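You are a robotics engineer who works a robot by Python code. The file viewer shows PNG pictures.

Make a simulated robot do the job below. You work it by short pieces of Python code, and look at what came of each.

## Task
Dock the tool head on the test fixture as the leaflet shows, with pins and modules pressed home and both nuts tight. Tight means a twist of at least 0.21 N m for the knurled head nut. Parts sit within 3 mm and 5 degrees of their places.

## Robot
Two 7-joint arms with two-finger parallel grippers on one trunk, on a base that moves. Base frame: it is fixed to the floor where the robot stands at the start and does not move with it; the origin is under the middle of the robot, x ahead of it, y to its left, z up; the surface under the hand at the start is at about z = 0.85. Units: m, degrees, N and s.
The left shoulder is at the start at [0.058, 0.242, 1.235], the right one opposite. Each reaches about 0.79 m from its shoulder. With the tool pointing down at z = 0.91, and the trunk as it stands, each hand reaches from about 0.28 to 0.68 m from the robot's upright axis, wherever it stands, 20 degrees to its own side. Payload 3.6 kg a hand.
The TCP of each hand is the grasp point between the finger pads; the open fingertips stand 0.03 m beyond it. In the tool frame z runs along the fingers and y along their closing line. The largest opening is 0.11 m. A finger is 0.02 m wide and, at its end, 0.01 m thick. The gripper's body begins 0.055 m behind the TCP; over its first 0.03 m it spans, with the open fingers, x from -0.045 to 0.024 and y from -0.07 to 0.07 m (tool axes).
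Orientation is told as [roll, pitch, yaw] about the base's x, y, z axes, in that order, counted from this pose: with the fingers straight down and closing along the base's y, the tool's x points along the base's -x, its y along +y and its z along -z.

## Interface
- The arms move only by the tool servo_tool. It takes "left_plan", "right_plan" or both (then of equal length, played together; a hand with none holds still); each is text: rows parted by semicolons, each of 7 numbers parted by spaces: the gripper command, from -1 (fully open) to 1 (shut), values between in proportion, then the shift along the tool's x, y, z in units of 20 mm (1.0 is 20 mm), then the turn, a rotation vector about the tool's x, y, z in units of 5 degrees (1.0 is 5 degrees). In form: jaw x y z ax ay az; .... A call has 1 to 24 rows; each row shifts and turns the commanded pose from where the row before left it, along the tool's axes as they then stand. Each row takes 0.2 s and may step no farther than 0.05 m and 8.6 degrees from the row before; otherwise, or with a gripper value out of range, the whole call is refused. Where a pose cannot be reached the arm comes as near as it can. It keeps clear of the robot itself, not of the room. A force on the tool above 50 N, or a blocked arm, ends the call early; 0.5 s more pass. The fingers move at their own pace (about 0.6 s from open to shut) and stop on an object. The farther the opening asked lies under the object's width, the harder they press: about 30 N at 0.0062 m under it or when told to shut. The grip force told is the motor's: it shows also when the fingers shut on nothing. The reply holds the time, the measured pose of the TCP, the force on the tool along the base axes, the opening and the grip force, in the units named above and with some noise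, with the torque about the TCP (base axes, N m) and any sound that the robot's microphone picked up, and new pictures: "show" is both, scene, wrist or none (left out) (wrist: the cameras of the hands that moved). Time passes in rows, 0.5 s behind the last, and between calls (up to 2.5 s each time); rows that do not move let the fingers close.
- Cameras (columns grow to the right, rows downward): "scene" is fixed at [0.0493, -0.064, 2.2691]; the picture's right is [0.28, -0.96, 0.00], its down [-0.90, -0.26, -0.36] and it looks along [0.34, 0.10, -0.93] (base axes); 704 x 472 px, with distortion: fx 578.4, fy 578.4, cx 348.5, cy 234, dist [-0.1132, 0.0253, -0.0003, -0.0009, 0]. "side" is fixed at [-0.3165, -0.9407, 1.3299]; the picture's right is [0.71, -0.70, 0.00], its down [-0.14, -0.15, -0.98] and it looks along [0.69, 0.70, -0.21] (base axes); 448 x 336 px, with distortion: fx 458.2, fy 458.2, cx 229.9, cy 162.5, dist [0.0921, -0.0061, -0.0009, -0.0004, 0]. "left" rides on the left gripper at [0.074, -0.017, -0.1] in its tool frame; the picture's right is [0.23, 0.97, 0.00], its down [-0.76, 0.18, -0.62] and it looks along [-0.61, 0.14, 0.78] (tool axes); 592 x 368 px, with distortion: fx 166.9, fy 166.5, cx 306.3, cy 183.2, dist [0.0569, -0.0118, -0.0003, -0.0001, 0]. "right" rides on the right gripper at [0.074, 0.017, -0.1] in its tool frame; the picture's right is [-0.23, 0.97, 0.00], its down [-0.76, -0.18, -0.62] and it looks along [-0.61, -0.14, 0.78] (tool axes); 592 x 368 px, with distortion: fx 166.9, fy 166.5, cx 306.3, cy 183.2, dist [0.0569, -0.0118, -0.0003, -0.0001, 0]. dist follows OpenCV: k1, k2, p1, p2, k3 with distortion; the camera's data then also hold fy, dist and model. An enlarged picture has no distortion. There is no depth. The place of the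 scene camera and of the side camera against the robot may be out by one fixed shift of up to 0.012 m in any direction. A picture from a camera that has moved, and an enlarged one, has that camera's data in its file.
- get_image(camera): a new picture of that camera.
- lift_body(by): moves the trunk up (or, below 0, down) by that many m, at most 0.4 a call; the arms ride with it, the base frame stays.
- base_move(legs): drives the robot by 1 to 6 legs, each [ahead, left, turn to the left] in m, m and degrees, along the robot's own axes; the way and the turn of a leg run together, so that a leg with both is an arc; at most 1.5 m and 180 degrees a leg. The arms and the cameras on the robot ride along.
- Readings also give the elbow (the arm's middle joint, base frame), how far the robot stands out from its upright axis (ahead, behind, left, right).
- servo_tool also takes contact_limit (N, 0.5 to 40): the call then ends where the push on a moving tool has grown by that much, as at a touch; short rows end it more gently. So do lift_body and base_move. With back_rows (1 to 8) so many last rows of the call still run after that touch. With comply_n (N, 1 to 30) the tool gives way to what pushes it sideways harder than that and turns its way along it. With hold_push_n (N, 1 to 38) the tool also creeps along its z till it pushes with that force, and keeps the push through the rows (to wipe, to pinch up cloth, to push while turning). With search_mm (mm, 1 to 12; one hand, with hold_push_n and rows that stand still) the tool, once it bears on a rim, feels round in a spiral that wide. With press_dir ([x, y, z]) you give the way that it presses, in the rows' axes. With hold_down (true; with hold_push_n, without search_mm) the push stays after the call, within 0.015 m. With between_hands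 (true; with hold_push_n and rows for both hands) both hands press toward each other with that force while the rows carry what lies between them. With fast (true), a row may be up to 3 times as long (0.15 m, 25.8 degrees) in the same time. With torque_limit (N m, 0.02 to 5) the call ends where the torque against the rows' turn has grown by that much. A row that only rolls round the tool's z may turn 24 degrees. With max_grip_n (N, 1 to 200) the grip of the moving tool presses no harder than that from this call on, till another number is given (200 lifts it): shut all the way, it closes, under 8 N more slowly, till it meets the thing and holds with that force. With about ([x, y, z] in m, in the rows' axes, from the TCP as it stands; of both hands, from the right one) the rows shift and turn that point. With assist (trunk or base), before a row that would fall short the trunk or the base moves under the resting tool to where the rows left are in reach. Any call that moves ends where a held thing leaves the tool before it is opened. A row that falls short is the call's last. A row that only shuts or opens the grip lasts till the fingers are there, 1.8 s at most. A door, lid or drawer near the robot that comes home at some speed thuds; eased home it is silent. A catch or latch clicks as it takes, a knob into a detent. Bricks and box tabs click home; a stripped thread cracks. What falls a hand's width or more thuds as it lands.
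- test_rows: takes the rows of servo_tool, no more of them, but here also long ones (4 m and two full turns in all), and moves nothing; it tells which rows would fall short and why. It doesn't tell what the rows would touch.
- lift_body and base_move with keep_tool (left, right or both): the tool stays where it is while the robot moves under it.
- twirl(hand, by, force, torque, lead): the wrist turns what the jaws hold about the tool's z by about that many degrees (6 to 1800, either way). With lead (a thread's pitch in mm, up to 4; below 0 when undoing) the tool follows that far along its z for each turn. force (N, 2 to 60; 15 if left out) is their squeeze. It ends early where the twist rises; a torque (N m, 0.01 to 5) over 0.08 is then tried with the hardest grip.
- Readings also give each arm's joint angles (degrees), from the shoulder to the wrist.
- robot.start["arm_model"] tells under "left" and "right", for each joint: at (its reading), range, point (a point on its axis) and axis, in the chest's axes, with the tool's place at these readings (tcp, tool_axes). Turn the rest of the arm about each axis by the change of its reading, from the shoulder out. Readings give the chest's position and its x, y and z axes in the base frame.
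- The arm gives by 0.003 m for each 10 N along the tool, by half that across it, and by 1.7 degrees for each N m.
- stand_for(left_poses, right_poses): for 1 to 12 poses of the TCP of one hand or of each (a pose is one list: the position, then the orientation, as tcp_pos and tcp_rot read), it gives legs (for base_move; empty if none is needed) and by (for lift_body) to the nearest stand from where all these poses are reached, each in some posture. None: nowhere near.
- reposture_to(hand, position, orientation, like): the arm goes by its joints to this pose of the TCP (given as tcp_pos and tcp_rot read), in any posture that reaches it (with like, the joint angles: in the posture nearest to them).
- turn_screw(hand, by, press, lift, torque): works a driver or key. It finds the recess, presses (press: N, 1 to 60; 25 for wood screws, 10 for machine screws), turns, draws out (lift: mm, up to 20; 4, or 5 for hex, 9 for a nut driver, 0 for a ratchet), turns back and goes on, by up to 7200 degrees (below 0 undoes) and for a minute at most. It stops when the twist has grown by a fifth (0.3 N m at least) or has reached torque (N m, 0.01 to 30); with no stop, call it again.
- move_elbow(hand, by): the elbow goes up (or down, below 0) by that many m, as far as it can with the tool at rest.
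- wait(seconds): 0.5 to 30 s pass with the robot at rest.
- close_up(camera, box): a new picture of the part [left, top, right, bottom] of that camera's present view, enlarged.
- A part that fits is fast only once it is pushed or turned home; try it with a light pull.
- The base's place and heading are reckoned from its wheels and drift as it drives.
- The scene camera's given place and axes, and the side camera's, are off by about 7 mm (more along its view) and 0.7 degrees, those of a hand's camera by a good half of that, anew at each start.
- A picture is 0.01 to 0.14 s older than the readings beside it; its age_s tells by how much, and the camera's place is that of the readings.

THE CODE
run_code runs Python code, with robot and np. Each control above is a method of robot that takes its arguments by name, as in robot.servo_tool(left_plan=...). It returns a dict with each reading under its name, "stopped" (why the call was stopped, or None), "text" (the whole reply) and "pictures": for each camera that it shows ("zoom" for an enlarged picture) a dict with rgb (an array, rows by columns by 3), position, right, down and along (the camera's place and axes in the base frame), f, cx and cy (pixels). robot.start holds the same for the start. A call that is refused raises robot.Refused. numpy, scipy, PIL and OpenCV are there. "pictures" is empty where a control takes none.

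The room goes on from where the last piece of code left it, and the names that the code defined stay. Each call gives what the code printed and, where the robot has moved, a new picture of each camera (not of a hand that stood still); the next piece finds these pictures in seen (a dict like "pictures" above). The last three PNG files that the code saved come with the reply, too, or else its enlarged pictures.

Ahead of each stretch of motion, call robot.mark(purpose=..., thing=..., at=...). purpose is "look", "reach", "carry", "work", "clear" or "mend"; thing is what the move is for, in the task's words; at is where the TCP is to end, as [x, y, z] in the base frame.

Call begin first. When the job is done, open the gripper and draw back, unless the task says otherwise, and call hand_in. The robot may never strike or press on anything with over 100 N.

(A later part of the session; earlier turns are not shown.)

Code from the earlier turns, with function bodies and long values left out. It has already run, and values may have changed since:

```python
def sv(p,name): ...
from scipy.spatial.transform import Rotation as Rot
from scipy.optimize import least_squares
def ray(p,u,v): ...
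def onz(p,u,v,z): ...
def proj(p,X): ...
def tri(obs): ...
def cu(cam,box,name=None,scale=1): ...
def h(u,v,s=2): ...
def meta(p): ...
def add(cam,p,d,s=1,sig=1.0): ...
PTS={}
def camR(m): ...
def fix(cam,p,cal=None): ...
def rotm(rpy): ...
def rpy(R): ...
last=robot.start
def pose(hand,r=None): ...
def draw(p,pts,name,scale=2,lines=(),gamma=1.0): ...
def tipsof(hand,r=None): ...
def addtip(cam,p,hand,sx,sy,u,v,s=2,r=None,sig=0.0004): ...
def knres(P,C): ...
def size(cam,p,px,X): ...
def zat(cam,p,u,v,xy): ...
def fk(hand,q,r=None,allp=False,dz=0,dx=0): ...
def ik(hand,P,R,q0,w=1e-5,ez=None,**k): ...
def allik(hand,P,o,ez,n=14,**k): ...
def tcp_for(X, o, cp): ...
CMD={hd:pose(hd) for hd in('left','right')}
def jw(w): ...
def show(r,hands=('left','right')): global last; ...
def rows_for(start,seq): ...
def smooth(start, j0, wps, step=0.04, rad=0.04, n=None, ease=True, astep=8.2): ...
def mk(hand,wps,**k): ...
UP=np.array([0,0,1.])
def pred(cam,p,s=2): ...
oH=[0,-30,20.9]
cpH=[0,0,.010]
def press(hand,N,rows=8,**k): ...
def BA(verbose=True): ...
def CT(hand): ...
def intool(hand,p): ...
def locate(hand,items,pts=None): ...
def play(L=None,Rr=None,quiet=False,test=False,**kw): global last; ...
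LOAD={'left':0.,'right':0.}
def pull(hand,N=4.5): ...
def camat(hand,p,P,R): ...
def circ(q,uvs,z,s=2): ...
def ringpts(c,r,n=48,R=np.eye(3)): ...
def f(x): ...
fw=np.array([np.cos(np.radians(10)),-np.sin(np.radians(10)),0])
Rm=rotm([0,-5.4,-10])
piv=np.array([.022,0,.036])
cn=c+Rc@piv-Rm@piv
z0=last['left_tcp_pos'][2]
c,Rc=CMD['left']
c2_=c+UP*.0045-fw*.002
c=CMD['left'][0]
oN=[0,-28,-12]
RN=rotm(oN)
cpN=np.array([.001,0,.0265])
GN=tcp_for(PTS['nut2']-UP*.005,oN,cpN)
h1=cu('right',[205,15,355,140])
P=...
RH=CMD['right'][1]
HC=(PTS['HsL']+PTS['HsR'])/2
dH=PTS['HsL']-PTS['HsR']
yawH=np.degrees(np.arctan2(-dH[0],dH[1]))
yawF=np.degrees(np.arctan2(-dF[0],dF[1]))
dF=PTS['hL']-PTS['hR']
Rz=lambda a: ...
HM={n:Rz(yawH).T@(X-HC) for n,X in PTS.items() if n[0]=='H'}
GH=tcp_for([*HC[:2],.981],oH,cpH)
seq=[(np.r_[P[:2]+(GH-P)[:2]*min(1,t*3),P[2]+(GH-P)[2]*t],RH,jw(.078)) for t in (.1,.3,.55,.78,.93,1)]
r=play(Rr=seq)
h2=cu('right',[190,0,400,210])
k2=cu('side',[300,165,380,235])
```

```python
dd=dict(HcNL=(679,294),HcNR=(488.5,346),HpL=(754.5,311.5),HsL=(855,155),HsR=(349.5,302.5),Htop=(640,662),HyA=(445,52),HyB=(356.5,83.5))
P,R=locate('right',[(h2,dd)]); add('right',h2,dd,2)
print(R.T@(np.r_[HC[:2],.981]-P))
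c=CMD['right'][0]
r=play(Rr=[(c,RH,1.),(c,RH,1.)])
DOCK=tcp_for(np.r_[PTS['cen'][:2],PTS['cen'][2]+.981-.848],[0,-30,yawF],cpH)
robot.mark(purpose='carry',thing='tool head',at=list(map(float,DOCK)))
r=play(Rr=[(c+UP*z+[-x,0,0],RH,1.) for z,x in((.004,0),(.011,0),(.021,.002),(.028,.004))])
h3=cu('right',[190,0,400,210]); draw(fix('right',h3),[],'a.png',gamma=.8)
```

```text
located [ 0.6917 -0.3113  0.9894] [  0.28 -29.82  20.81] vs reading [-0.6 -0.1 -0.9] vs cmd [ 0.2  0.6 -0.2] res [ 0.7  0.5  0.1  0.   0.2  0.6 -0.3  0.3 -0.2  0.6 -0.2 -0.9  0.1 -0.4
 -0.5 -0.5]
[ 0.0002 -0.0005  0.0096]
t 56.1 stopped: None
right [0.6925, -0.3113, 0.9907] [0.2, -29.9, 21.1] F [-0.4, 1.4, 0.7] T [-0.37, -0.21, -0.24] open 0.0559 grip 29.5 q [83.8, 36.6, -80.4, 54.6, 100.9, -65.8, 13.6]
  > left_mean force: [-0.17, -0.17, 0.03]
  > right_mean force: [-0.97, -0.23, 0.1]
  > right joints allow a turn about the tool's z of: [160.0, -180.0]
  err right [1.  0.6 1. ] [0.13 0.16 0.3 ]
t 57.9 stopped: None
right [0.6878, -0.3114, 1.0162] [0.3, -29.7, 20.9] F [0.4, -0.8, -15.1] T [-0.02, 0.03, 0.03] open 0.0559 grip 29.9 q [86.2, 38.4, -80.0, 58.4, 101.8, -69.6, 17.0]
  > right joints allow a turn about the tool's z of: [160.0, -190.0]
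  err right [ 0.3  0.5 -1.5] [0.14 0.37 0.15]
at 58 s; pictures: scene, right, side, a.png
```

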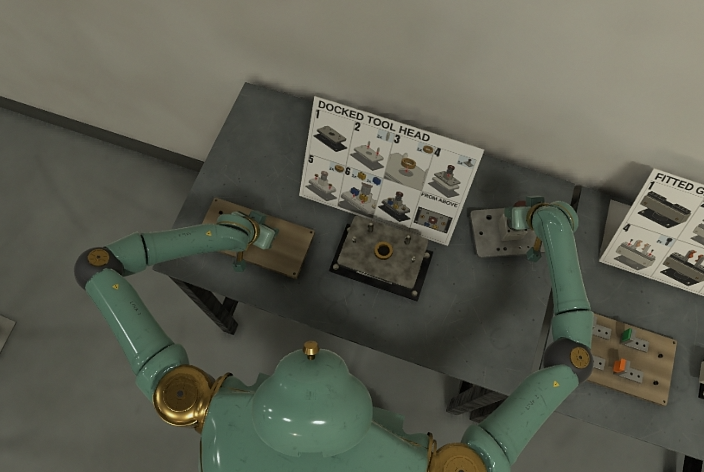

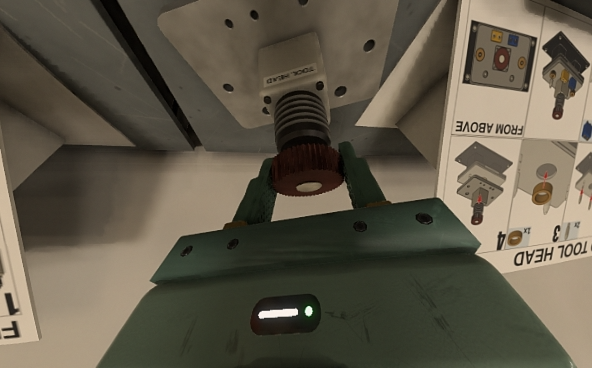

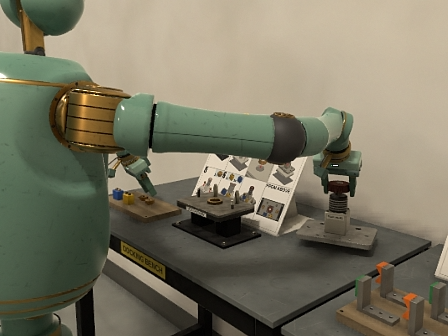

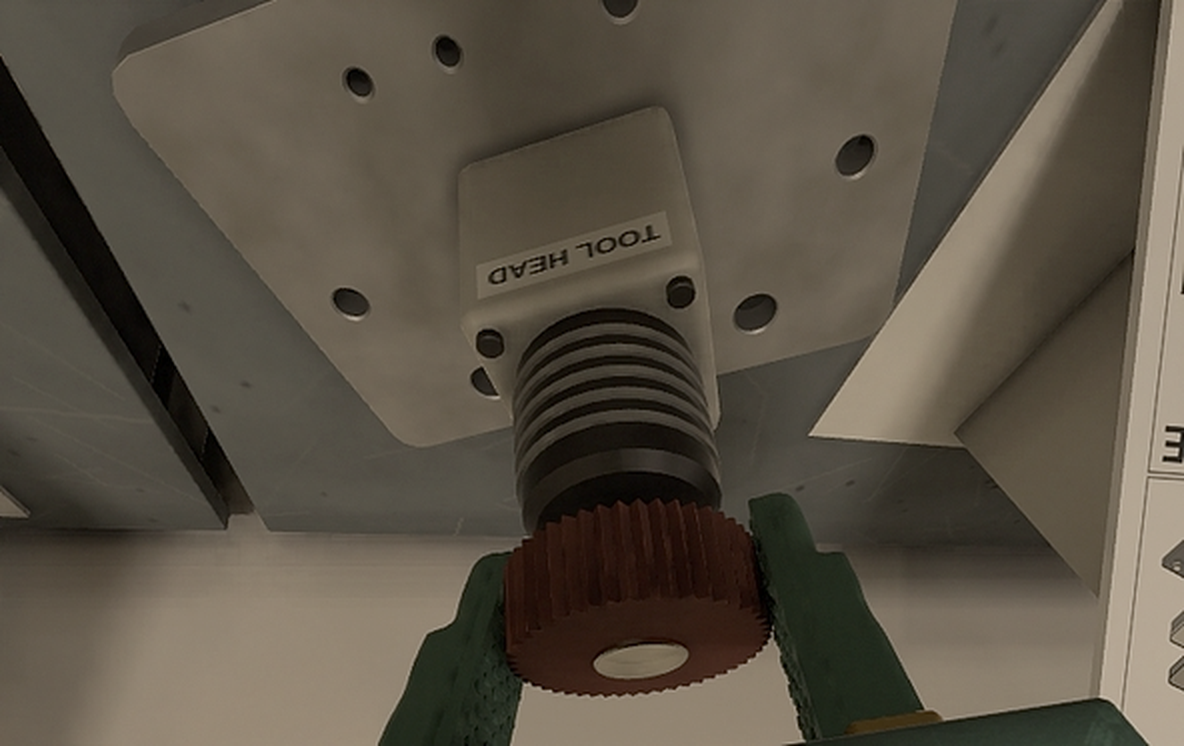

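```python
LOAD['right']=15.
RD=rotm([0,-30,yawF]); c=CMD['right'][0]
seq=mk('right',[(np.array([.565,-.30,DOCK[2]+.066]),rotm([0,-30,8]),1.),(DOCK+[0,-.05,.062],RD,1.),(DOCK+UP*.050,RD,1.)],step=.03,rad=[.07,.02])
print(np.array([s[0] for s in seq]))
r=robot.test_rows(right_plan=rows_for(CMD['right'],seq)); print(r['text'])
if 'every row' in r['text']:
    r=play(Rr=seq)
    h3=cu('right',[190,0,400,210]); draw(fix('right',h3),[],'a.png',gamma=.8); pred('right',h3)
    k2=cu('side',[172,165,262,230]); draw(fix('side',k2),[],'b.png',gamma=.8)
    k3=cu('left',[0,130,190,300]); draw(fix('left',k3),[],'c.png',gamma=.8); pred('left',k3)
```

```text
[[ 0.6792 -0.3111  1.026 ]
 [ 0.6638 -0.3096  1.0416]
 [ 0.6432 -0.3076  1.0624]
 [ 0.6226 -0.3056  1.0833]
 [ 0.6019 -0.3024  1.1039]
 [ 0.582  -0.2917  1.1223]
 [ 0.5659 -0.271   1.135 ]
 [ 0.556  -0.244   1.14  ]
 [ 0.5506 -0.2151  1.14  ]
 [ 0.5457 -0.1862  1.1395]
 [ 0.5408 -0.1572  1.139 ]
 [ 0.5358 -0.1283  1.1386]
 [ 0.5309 -0.0993  1.1381]
 [ 0.5261 -0.0704  1.1374]
 [ 0.524  -0.0414  1.1333]
 [ 0.524  -0.02    1.1281]
 [ 0.524  -0.0086  1.1254]]
every row is in reach
t 62.4 stopped: None
right [0.524, -0.0076, 1.1252] [0.4, -29.7, -3.5] F [-0.5, -0.4, -14.2] T [-0.03, 0.03, -0.04] open 0.0559 grip 30.3 q [110.9, 13.1, -96.6, 96.5, 105.0, -100.3, 119.3]
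  > right joints allow a turn about the tool's z of: [60.0, -300.0]
  err right [-0.   1.  -0.2] [0.36 0.28 0.02]
309 {'cen': (572.3, 117.9), 'hL': (725.4, 203.4), 'hR': (489.7, 273.2), 'stL': (824.3, 89.6), 'stR': (360.5, 236.2), 'HbA': (202.4, 410.3), 'HbB': (189.9, 424.5), 'HcNL': (222.3, 519.3), 'HcNR': (192.0, 546.6), 'HpL': (346.1, 470.3), 'HsL': (309.8, 421.0), 'HsR': (206.1, 518.3), 'Htop': (228.6, 644.2), 'HyA': (163.9, 454.0), 'HyB': (150.8, 469.0), 'lBR': (358.7, 315.7), 'boFR': (381.9, 225.6), 'HpR': (279.6, 524.8)}
379 {'hL': (385.1, 236.7), 'hR': (17.5, 192.1), 'stL': (204.2, 286.0), 'tFR': (989.5, 22.8), 'HpL': (285.4, 163.5), 'HsL': (161.3, 109.3), 'HsR': (58.2, 144.3), 'lBR': (165.0, 37.6), 'HpR': (214.1, 179.7)}
at 62 s; pictures: scene, right, side, a.png, b.png, c.png
```

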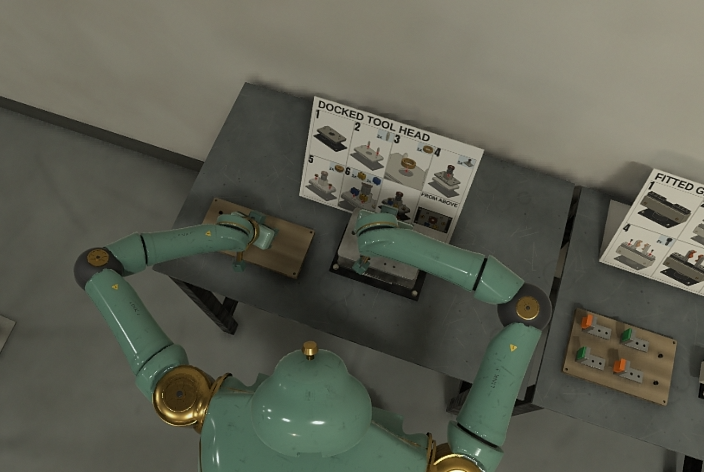

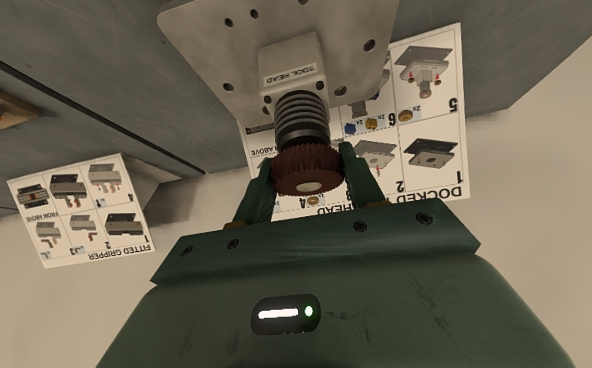

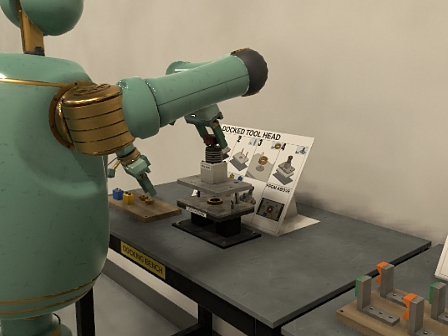

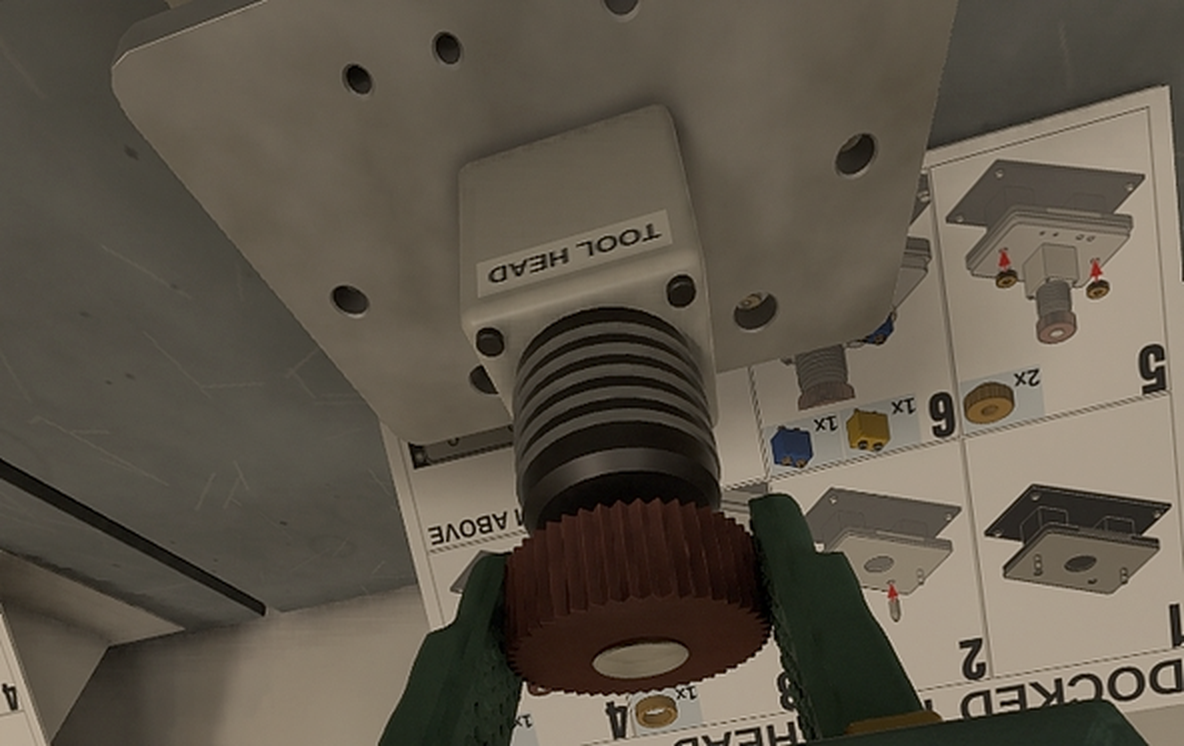

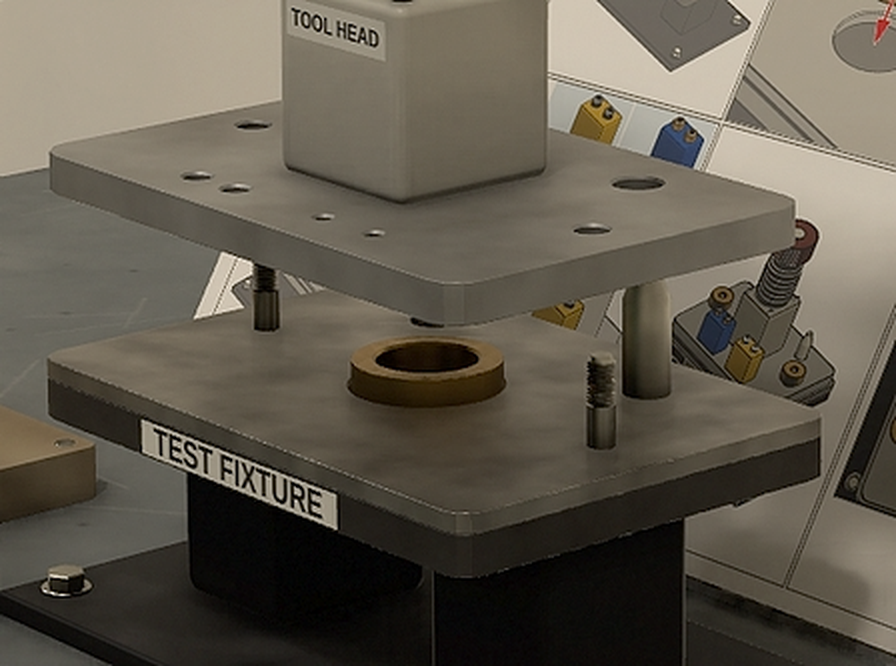

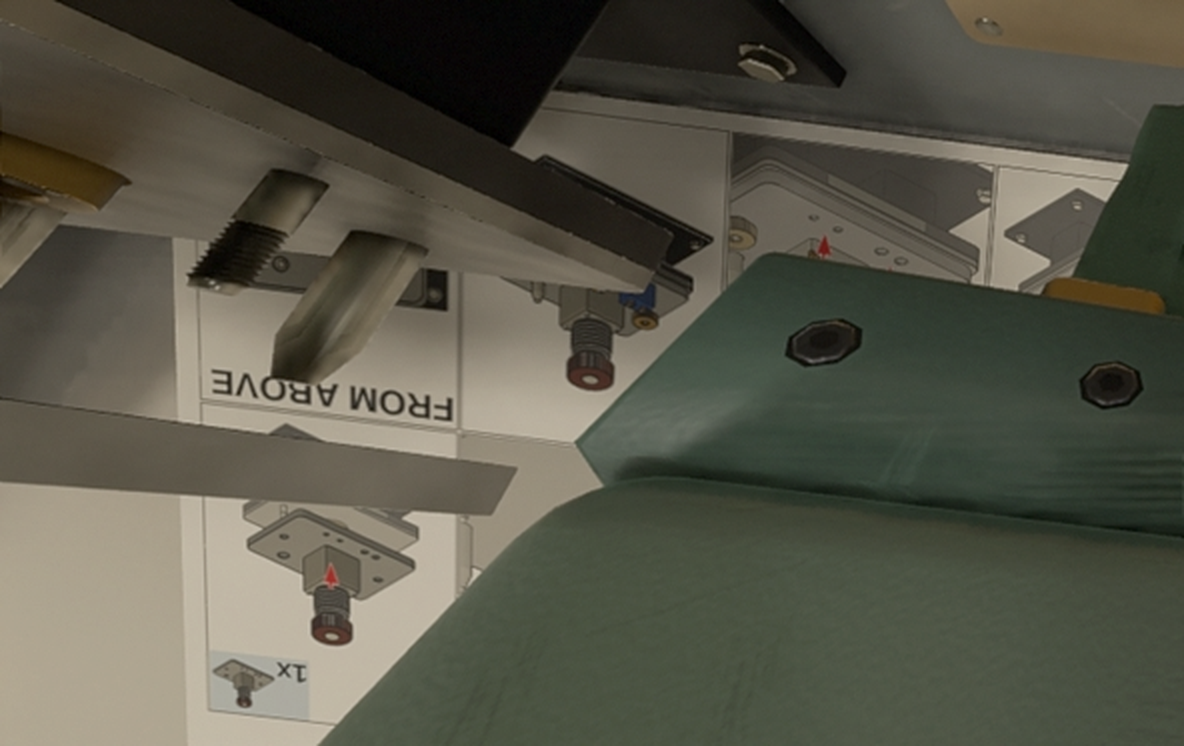

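```python
k4=cu('scene',[325,215,440,305]); draw(fix('scene',k4),[],'a.png',gamma=.8)
def fithead(hand_items,world_items,Ph,Rh):
    P0,R0_=pose('right')
    def f(x):
        P=P0+x[:3]; R=Rot.from_rotvec(x[3:6]).as_matrix()@R0_; p=Ph+x[6:9]; rr=Rot.from_rotvec(x[9:]).as_matrix()@Rh; e=[]
        for pic,d in hand_items:
            q=intool('right',pic)
            for n,uv in d.items(): e.append((proj(q,R.T@((p+rr@HM[n] if n in HM else PTS[n])-P))-h(*uv))/.5)
        for q,d in world_items:
            for n,uv in d.items(): e.append((proj(q,p+rr@HM[n])-h(*uv))/.4)
        return np.r_[np.ravel(e),x[:3]/.0015,x[3:6]/np.radians(.15)]
    s=least_squares(f,np.zeros(12),x_scale=.001); x=s.x
    sd=np.sqrt(np.diag(np.linalg.inv(s.jac.T@s.jac)))
    p=Ph+x[6:9]; rr=Rot.from_rotvec(x[9:]).as_matrix()@Rh
    print('hand off',(x[:3]*1000).round(1),'head-cen',((p-PTS['cen'])*1000).round(1),'sd',(sd[6:9]*1000).round(1),'rot',np.degrees(Rot.from_matrix(rr@Rz(yawF).T).as_rotvec()).round(2),'res',s.fun[:-6].round(1))
    return p,rr
hi=[(h3,dict(HcNL=(681,292.5),HcNR=(490,344),HpL=(755.5,310.5),HsL=(856.5,154),HsR=(350,300.5),Htop=(641,661),HyA=(447.5,49),HyB=(358,80.5)))]
wi=[(fix('side',k2),dict(HsL=(253,124.5),HbA=(197.5,176),HbB=(234,187.5),HyA=(322.5,216.5),HyB=(374,233),HsR=(591.5,229),HpR=(638,182.5)))]
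p,rr=fithead(hi,wi,PTS['cen']+UP*.062,Rz(yawF))
```

```text
hand off [-1.   0.4  0.8] head-cen [-1.9  1.9 62.2] sd [0.8 1.  0.3] rot [ 0.3   0.12 -0.02] res [ 0.7  0.7 -0.1  0.2  0.8  0.6  0.4 -0.   0.3  0.8 -0.4 -1.2 -0.6 -0.3
 -0.6 -0.4 -0.   0.3 -0.4 -0.7  1.4  0.4  0.4  0.1 -1.1 -0.1  0.1 -0.5
 -0.4  0.5]
at 62 s; pictures: a.png
```

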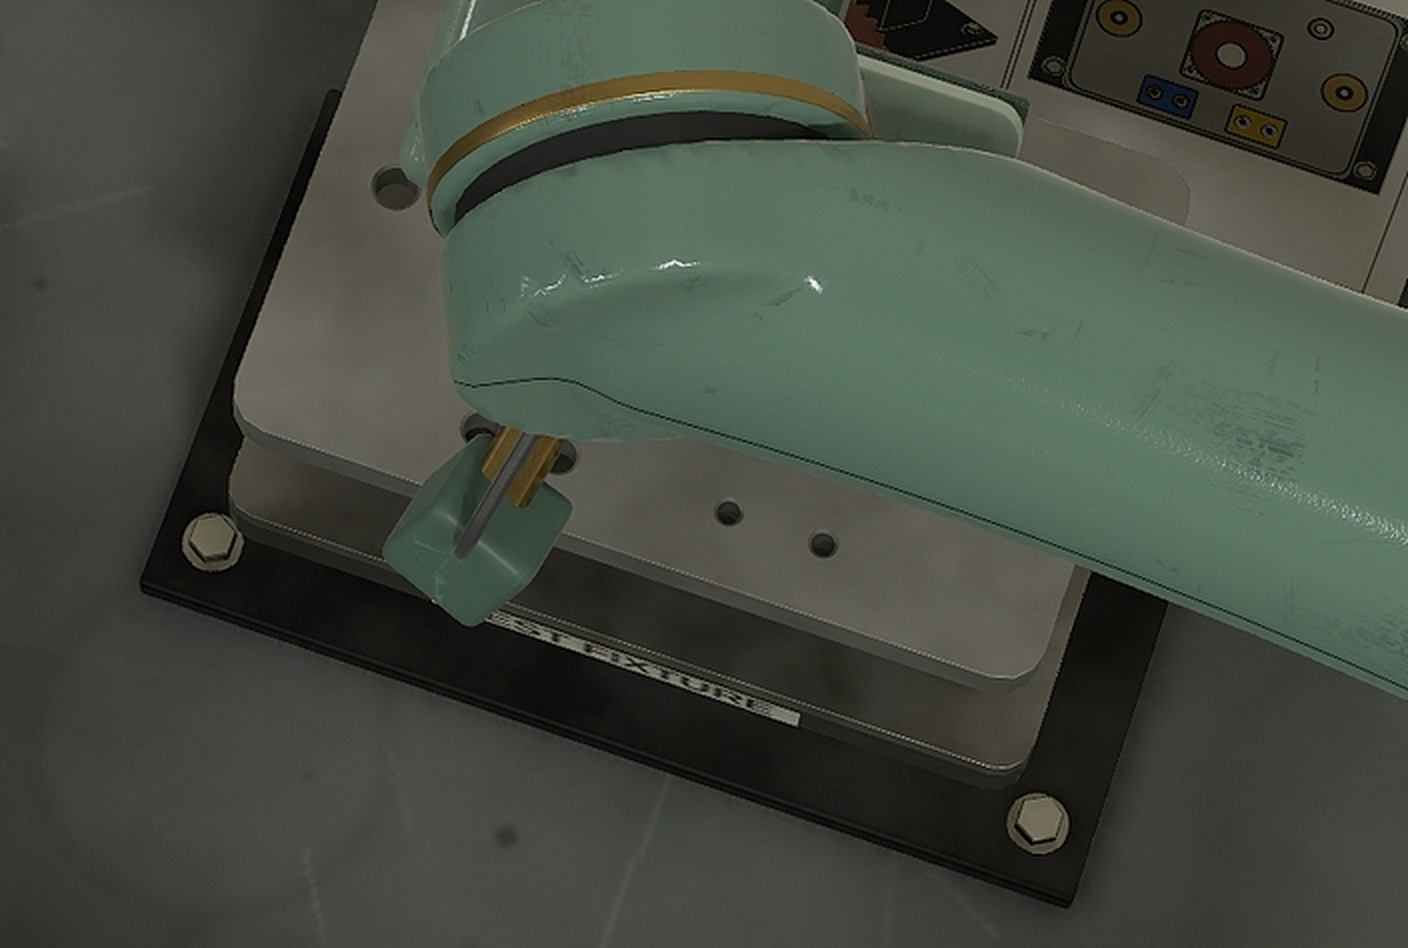

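```python
wi.append((fix('scene',k4),dict(HsL=(395.5,187.5),HyA=(729,513.5),HyB=(823.5,545.5))))
p,rr=fithead(hi,wi,PTS['cen']+UP*.062,Rz(yawF))
```

```text
hand off [-1.1  0.4  0.8] head-cen [-2.   1.9 62.2] sd [0.1 0.1 0.1] rot [ 0.32  0.09 -0.02] res [ 0.7  0.7 -0.1  0.2  0.8  0.7  0.4  0.   0.3  0.8 -0.5 -1.2 -0.6 -0.3
 -0.6 -0.4 -0.3  0.2 -0.7 -0.7  1.1  0.5  0.1  0.3 -1.4  0.1 -0.2 -0.4
 -0.7  0.5  1.2  0.3  0.1 -0.6  0.3 -0.8]
at 62 s; pictures: none, as the robot has not moved
```

```python
c,Rc=CMD['right']; dR=Rz(yawF)@rr.T; P=pose('right')[0]
cn=c+(dR@(P-p)-(P-p))+(PTS['cen']-p)*[1,1,0]; Rn=dR@Rc; print((cn-c)*1000)
z0=last['right_tcp_pos'][2]
r=play(Rr=[(cn-UP*z,Rn,1.) for z in np.r_[np.arange(.004,.057,.004)]],contact_limit=9); print(z0-r['right_tcp_pos'][2])
k2=cu('side',[172,170,262,235]); draw(fix('side',k2),[],'b.png',gamma=.8)
h3=cu('right',[190,0,400,210]); draw(fix('right',h3),[],'a.png',gamma=.8)
```

```text
[ 1.7437 -1.1908 -0.0036]
t 66.0 stopped: stopped in row 14 (right hand): the force on the tool changed by as much as was asked; the commanded pose now lies on the row's line, as far along as the tool got
right [0.5266, -0.0093, 1.0765] [-0.1, -29.9, -2.9] F [0.4, 2.4, -13.9] T [0.15, -0.08, 0.09] open 0.0559 grip 29.8 q [105.6, 13.0, -99.4, 97.3, 97.3, -97.0, 120.1]
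  > right joints allow a turn about the tool's z of: [50.0, -290.0]
  > stopped in row 14 (right hand): the force on the tool changed by as much as was asked; the commanded pose now lies on the row's line, as far along as the tool got
  err right [0.9 0.5 7.1] [0.24 0.2  0.36]
0.048699999999999966
at 66 s; pictures: scene, right, side, b.png, a.png
```

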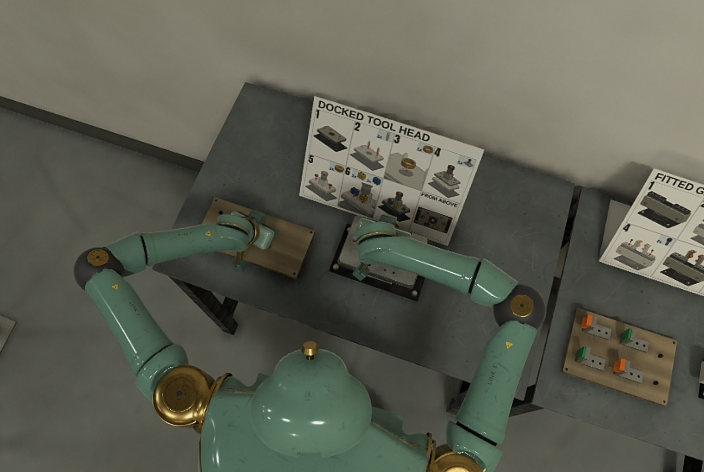

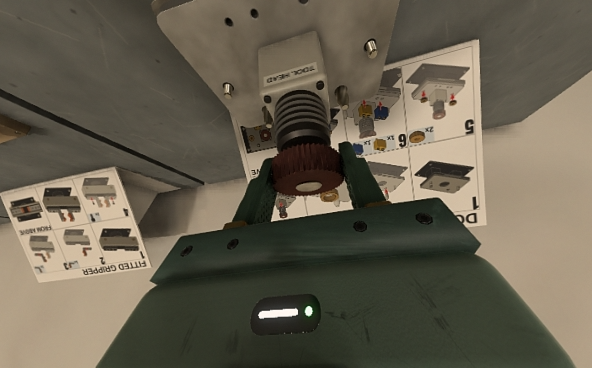

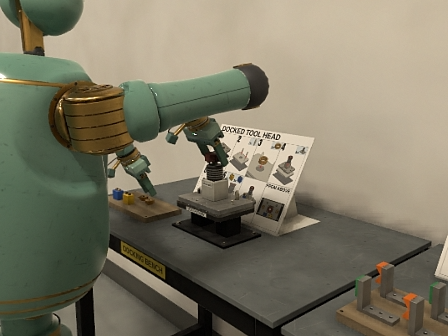

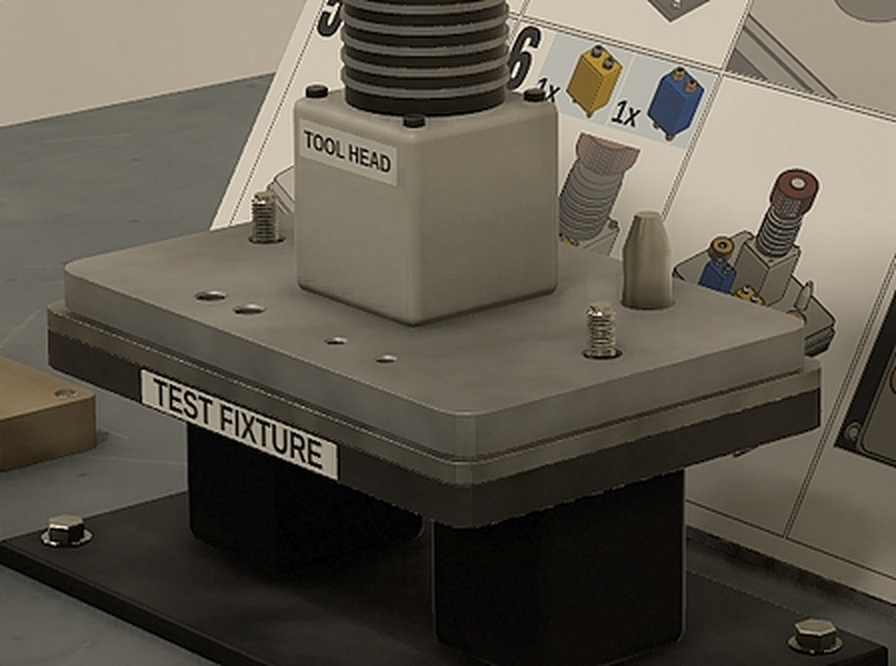

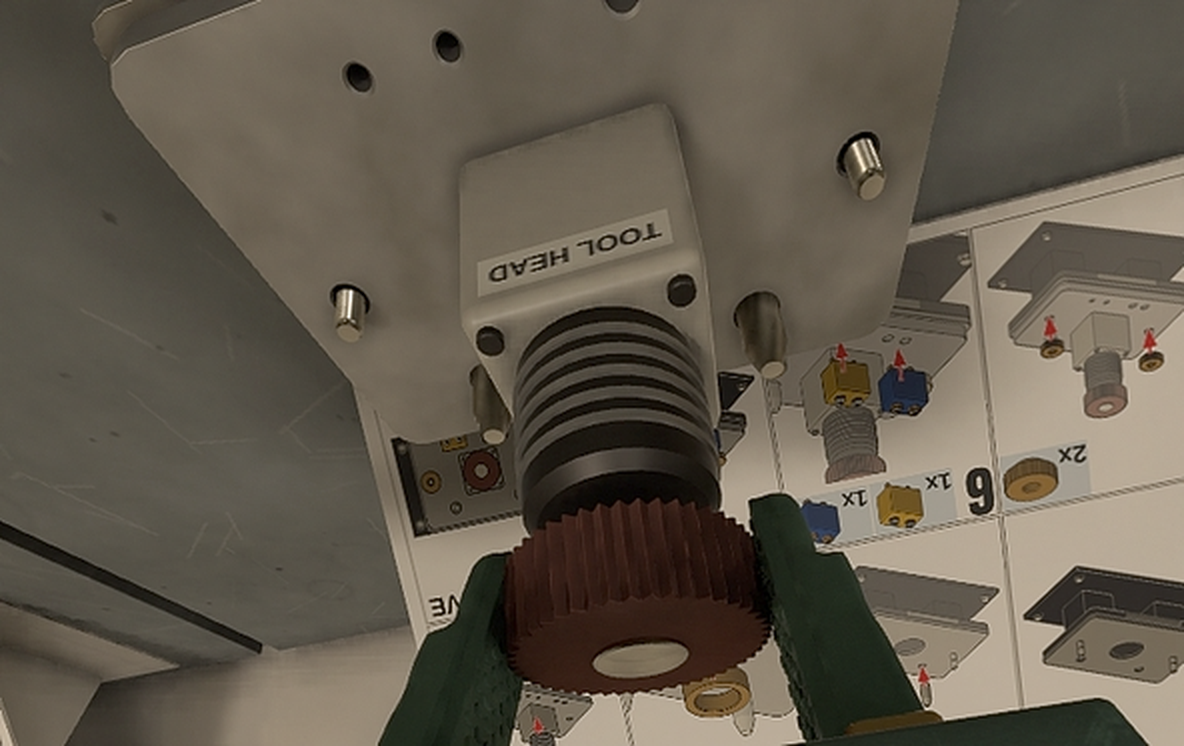

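```python
CMD['right']=(pose('right')[0],Rn); c=CMD['right'][0]
r=play(Rr=[(c+[0,.0005,0]-UP*z,Rn,1.) for z in (.003,.006,.008,.008)])
k2=cu('side',[172,170,262,235]); draw(fix('side',k2),[PTS['cen']+UP*.012+Rz(yawF)@HM[n] for n in('HbA','HbB','HyA','HyB','HcNL','HcNR')],'b.png',gamma=.8)
k3=cu('left',[0,130,170,230]); draw(fix('left',k3),[],'c.png',gamma=.7)
```

```text
t 66.8 stopped: None
right [0.5264, -0.0093, 1.0764] [-0.1, -30.2, -3.0] F [2.9, 2.4, 3.8] T [0.06, 0.05, 0.06] open 0.0559 grip 30.2 q [105.4, 13.1, -99.4, 97.3, 97.0, -96.9, 120.1]
  > right joints allow a turn about the tool's z of: [50.0, -290.0]
  err right [-0.2 -0.5  7.9] [ 0.22 -0.1   0.26]
at 67 s; pictures: scene, side, b.png, c.png
```

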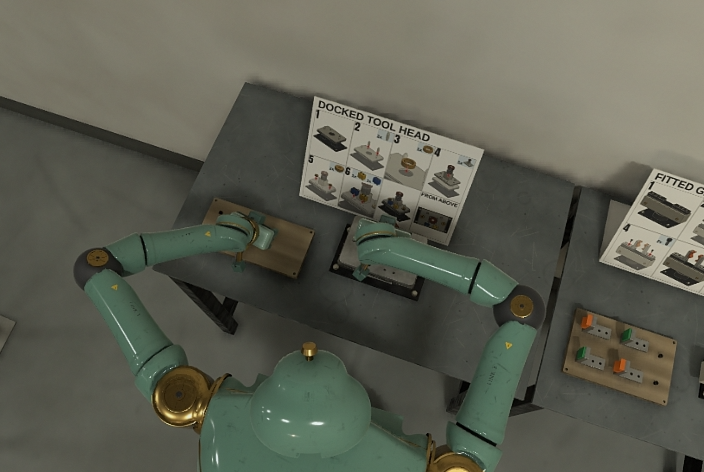

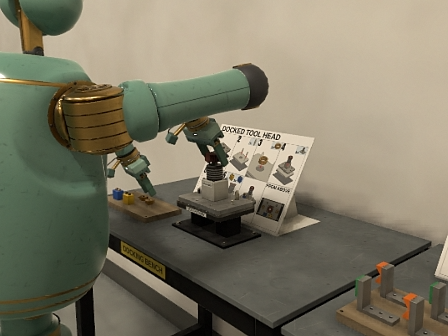

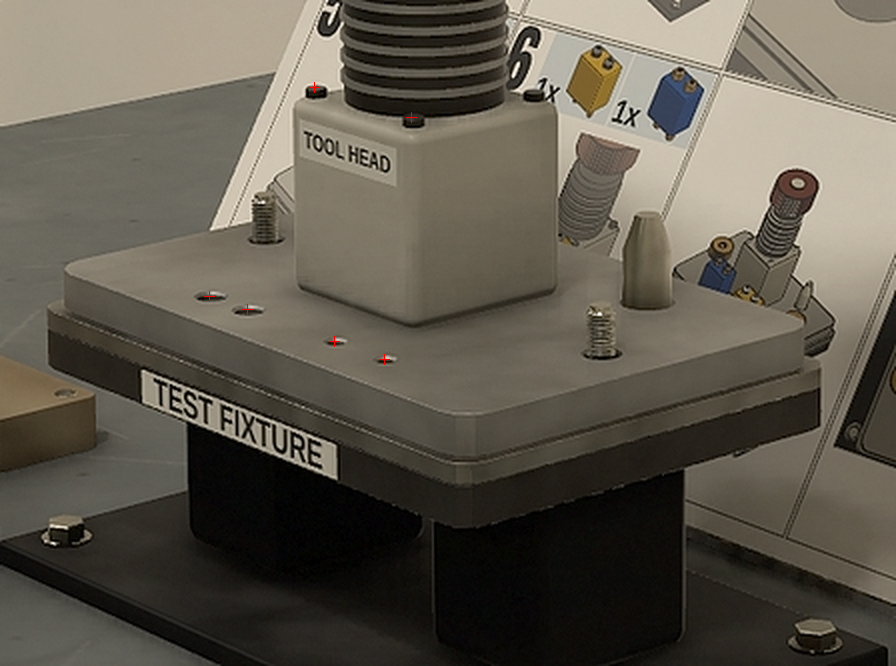

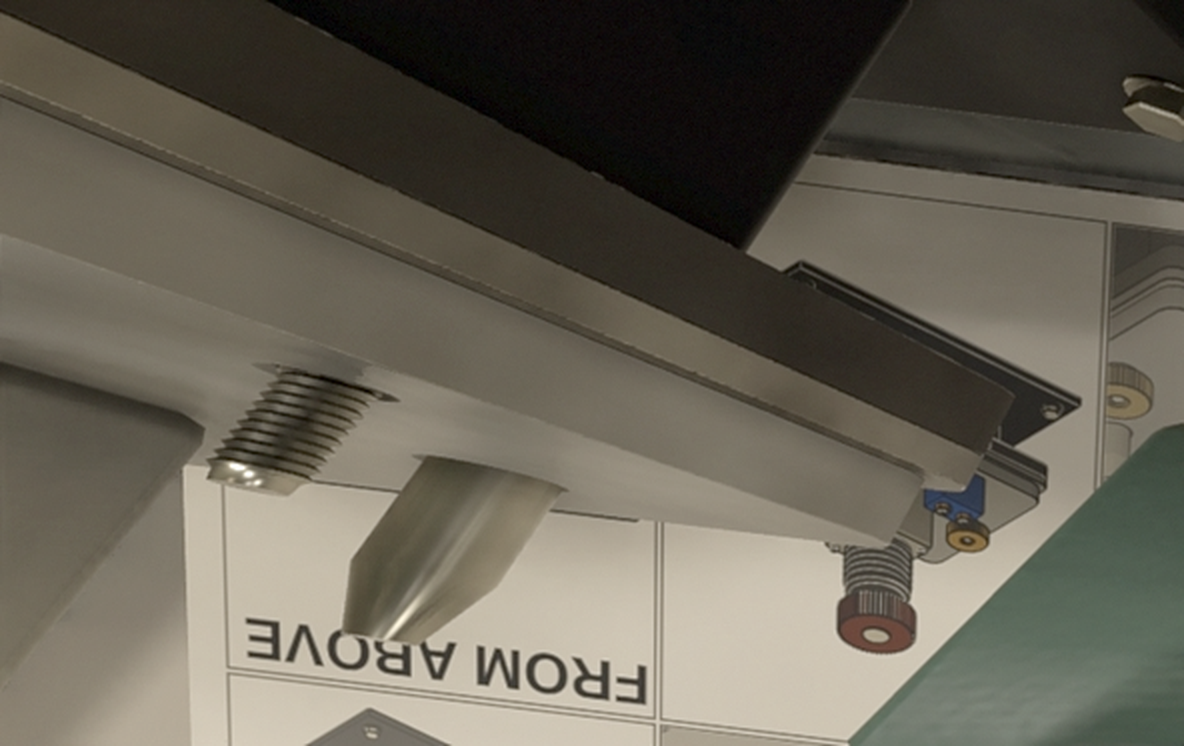

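```python
c,Rc=CMD['right']; W=np.array([.52,-.275,1.06])
robot.mark(purpose='clear',thing='tool head',at=list(map(float,W)))
play(Rr=[(c+UP*.002,Rc,jw(.08)),(c+UP*.002,Rc,jw(.08))],quiet=True); show(last,['right'])
LOAD['right']=0.
CMD['right']=(pose('right')[0],Rc); c=CMD['right'][0]
seq=mk('right',[(c+[-.035,0,.06],Rc,jw(.08)),(np.array([.485,-.17,1.125]),rotm([0,-28,45]),jw(.08)),(W,rotm([0,-28,95]),jw(.042))],step=.04,rad=[.025,.06])
r=robot.test_rows(right_plan=rows_for(CMD['right'],seq)); print(r['text'],len(seq))
if 'every row' in r['text']:
    r=play(Rr=seq)
    e1=cu('left',[250,85,420,185]); draw(fix('left',e1),[],'a.png',gamma=.8); pred('left',e1)
    k4=cu('scene',[325,200,440,290]); draw(fix('scene',k4),[],'b.png',gamma=.8)
    h3=cu('right',[220,70,400,185]); draw(fix('right',h3),[],'c.png',gamma=.8); pred('right',h3)
```

```text
t 68.1 stopped: None
right [0.5253, -0.0109, 1.068] [-0.1, -30.2, -3.0] F [0.2, 0.7, -0.9] T [-0.01, 0.02, 0.03] open 0.0799 grip 0.1 q [104.8, 13.2, -99.9, 97.5, 96.0, -96.4, 120.3]
  > right joints allow a turn about the tool's z of: [50.0, -290.0]
every row is in reach 16
t 71.8 stopped: None
right [0.5239, -0.2754, 1.0604] [0.3, -28.2, 95.2] F [-0.5, -0.3, -0.6] T [0.0, 0.0, -0.03] open 0.0418 grip 0.1 q [84.3, 53.1, -72.7, 82.8, 140.4, -103.5, -34.2]
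  > right joints allow a turn about the tool's z of: [230.0, -180.0]
  err right [ 3.9 -0.4  0.4] [0.18 0.28 0.34]
591 {'nut1': (771.0, 432.9), 'nut2': (409.0, 348.4), 'pin2': (1068.5, 646.0), 'ring': (41.4, 234.8), 'yA': (1135.1, 256.3), 'yB': (929.4, 230.8)}
553 {'boNL': (705.2, 645.0), 'boNR': (739.3, 333.8), 'cen': (607.5, 700.1), 'hR': (480.6, 656.6), 'stR': (609.5, 671.6), 'tFR': (584.8, 740.6), 'tNR': (794.9, 713.9), 'lBR': (213.0, 271.0), 'boFR': (400.9, 378.1)}
at 72 s; pictures: scene, right, side, a.png, b.png, c.png
```

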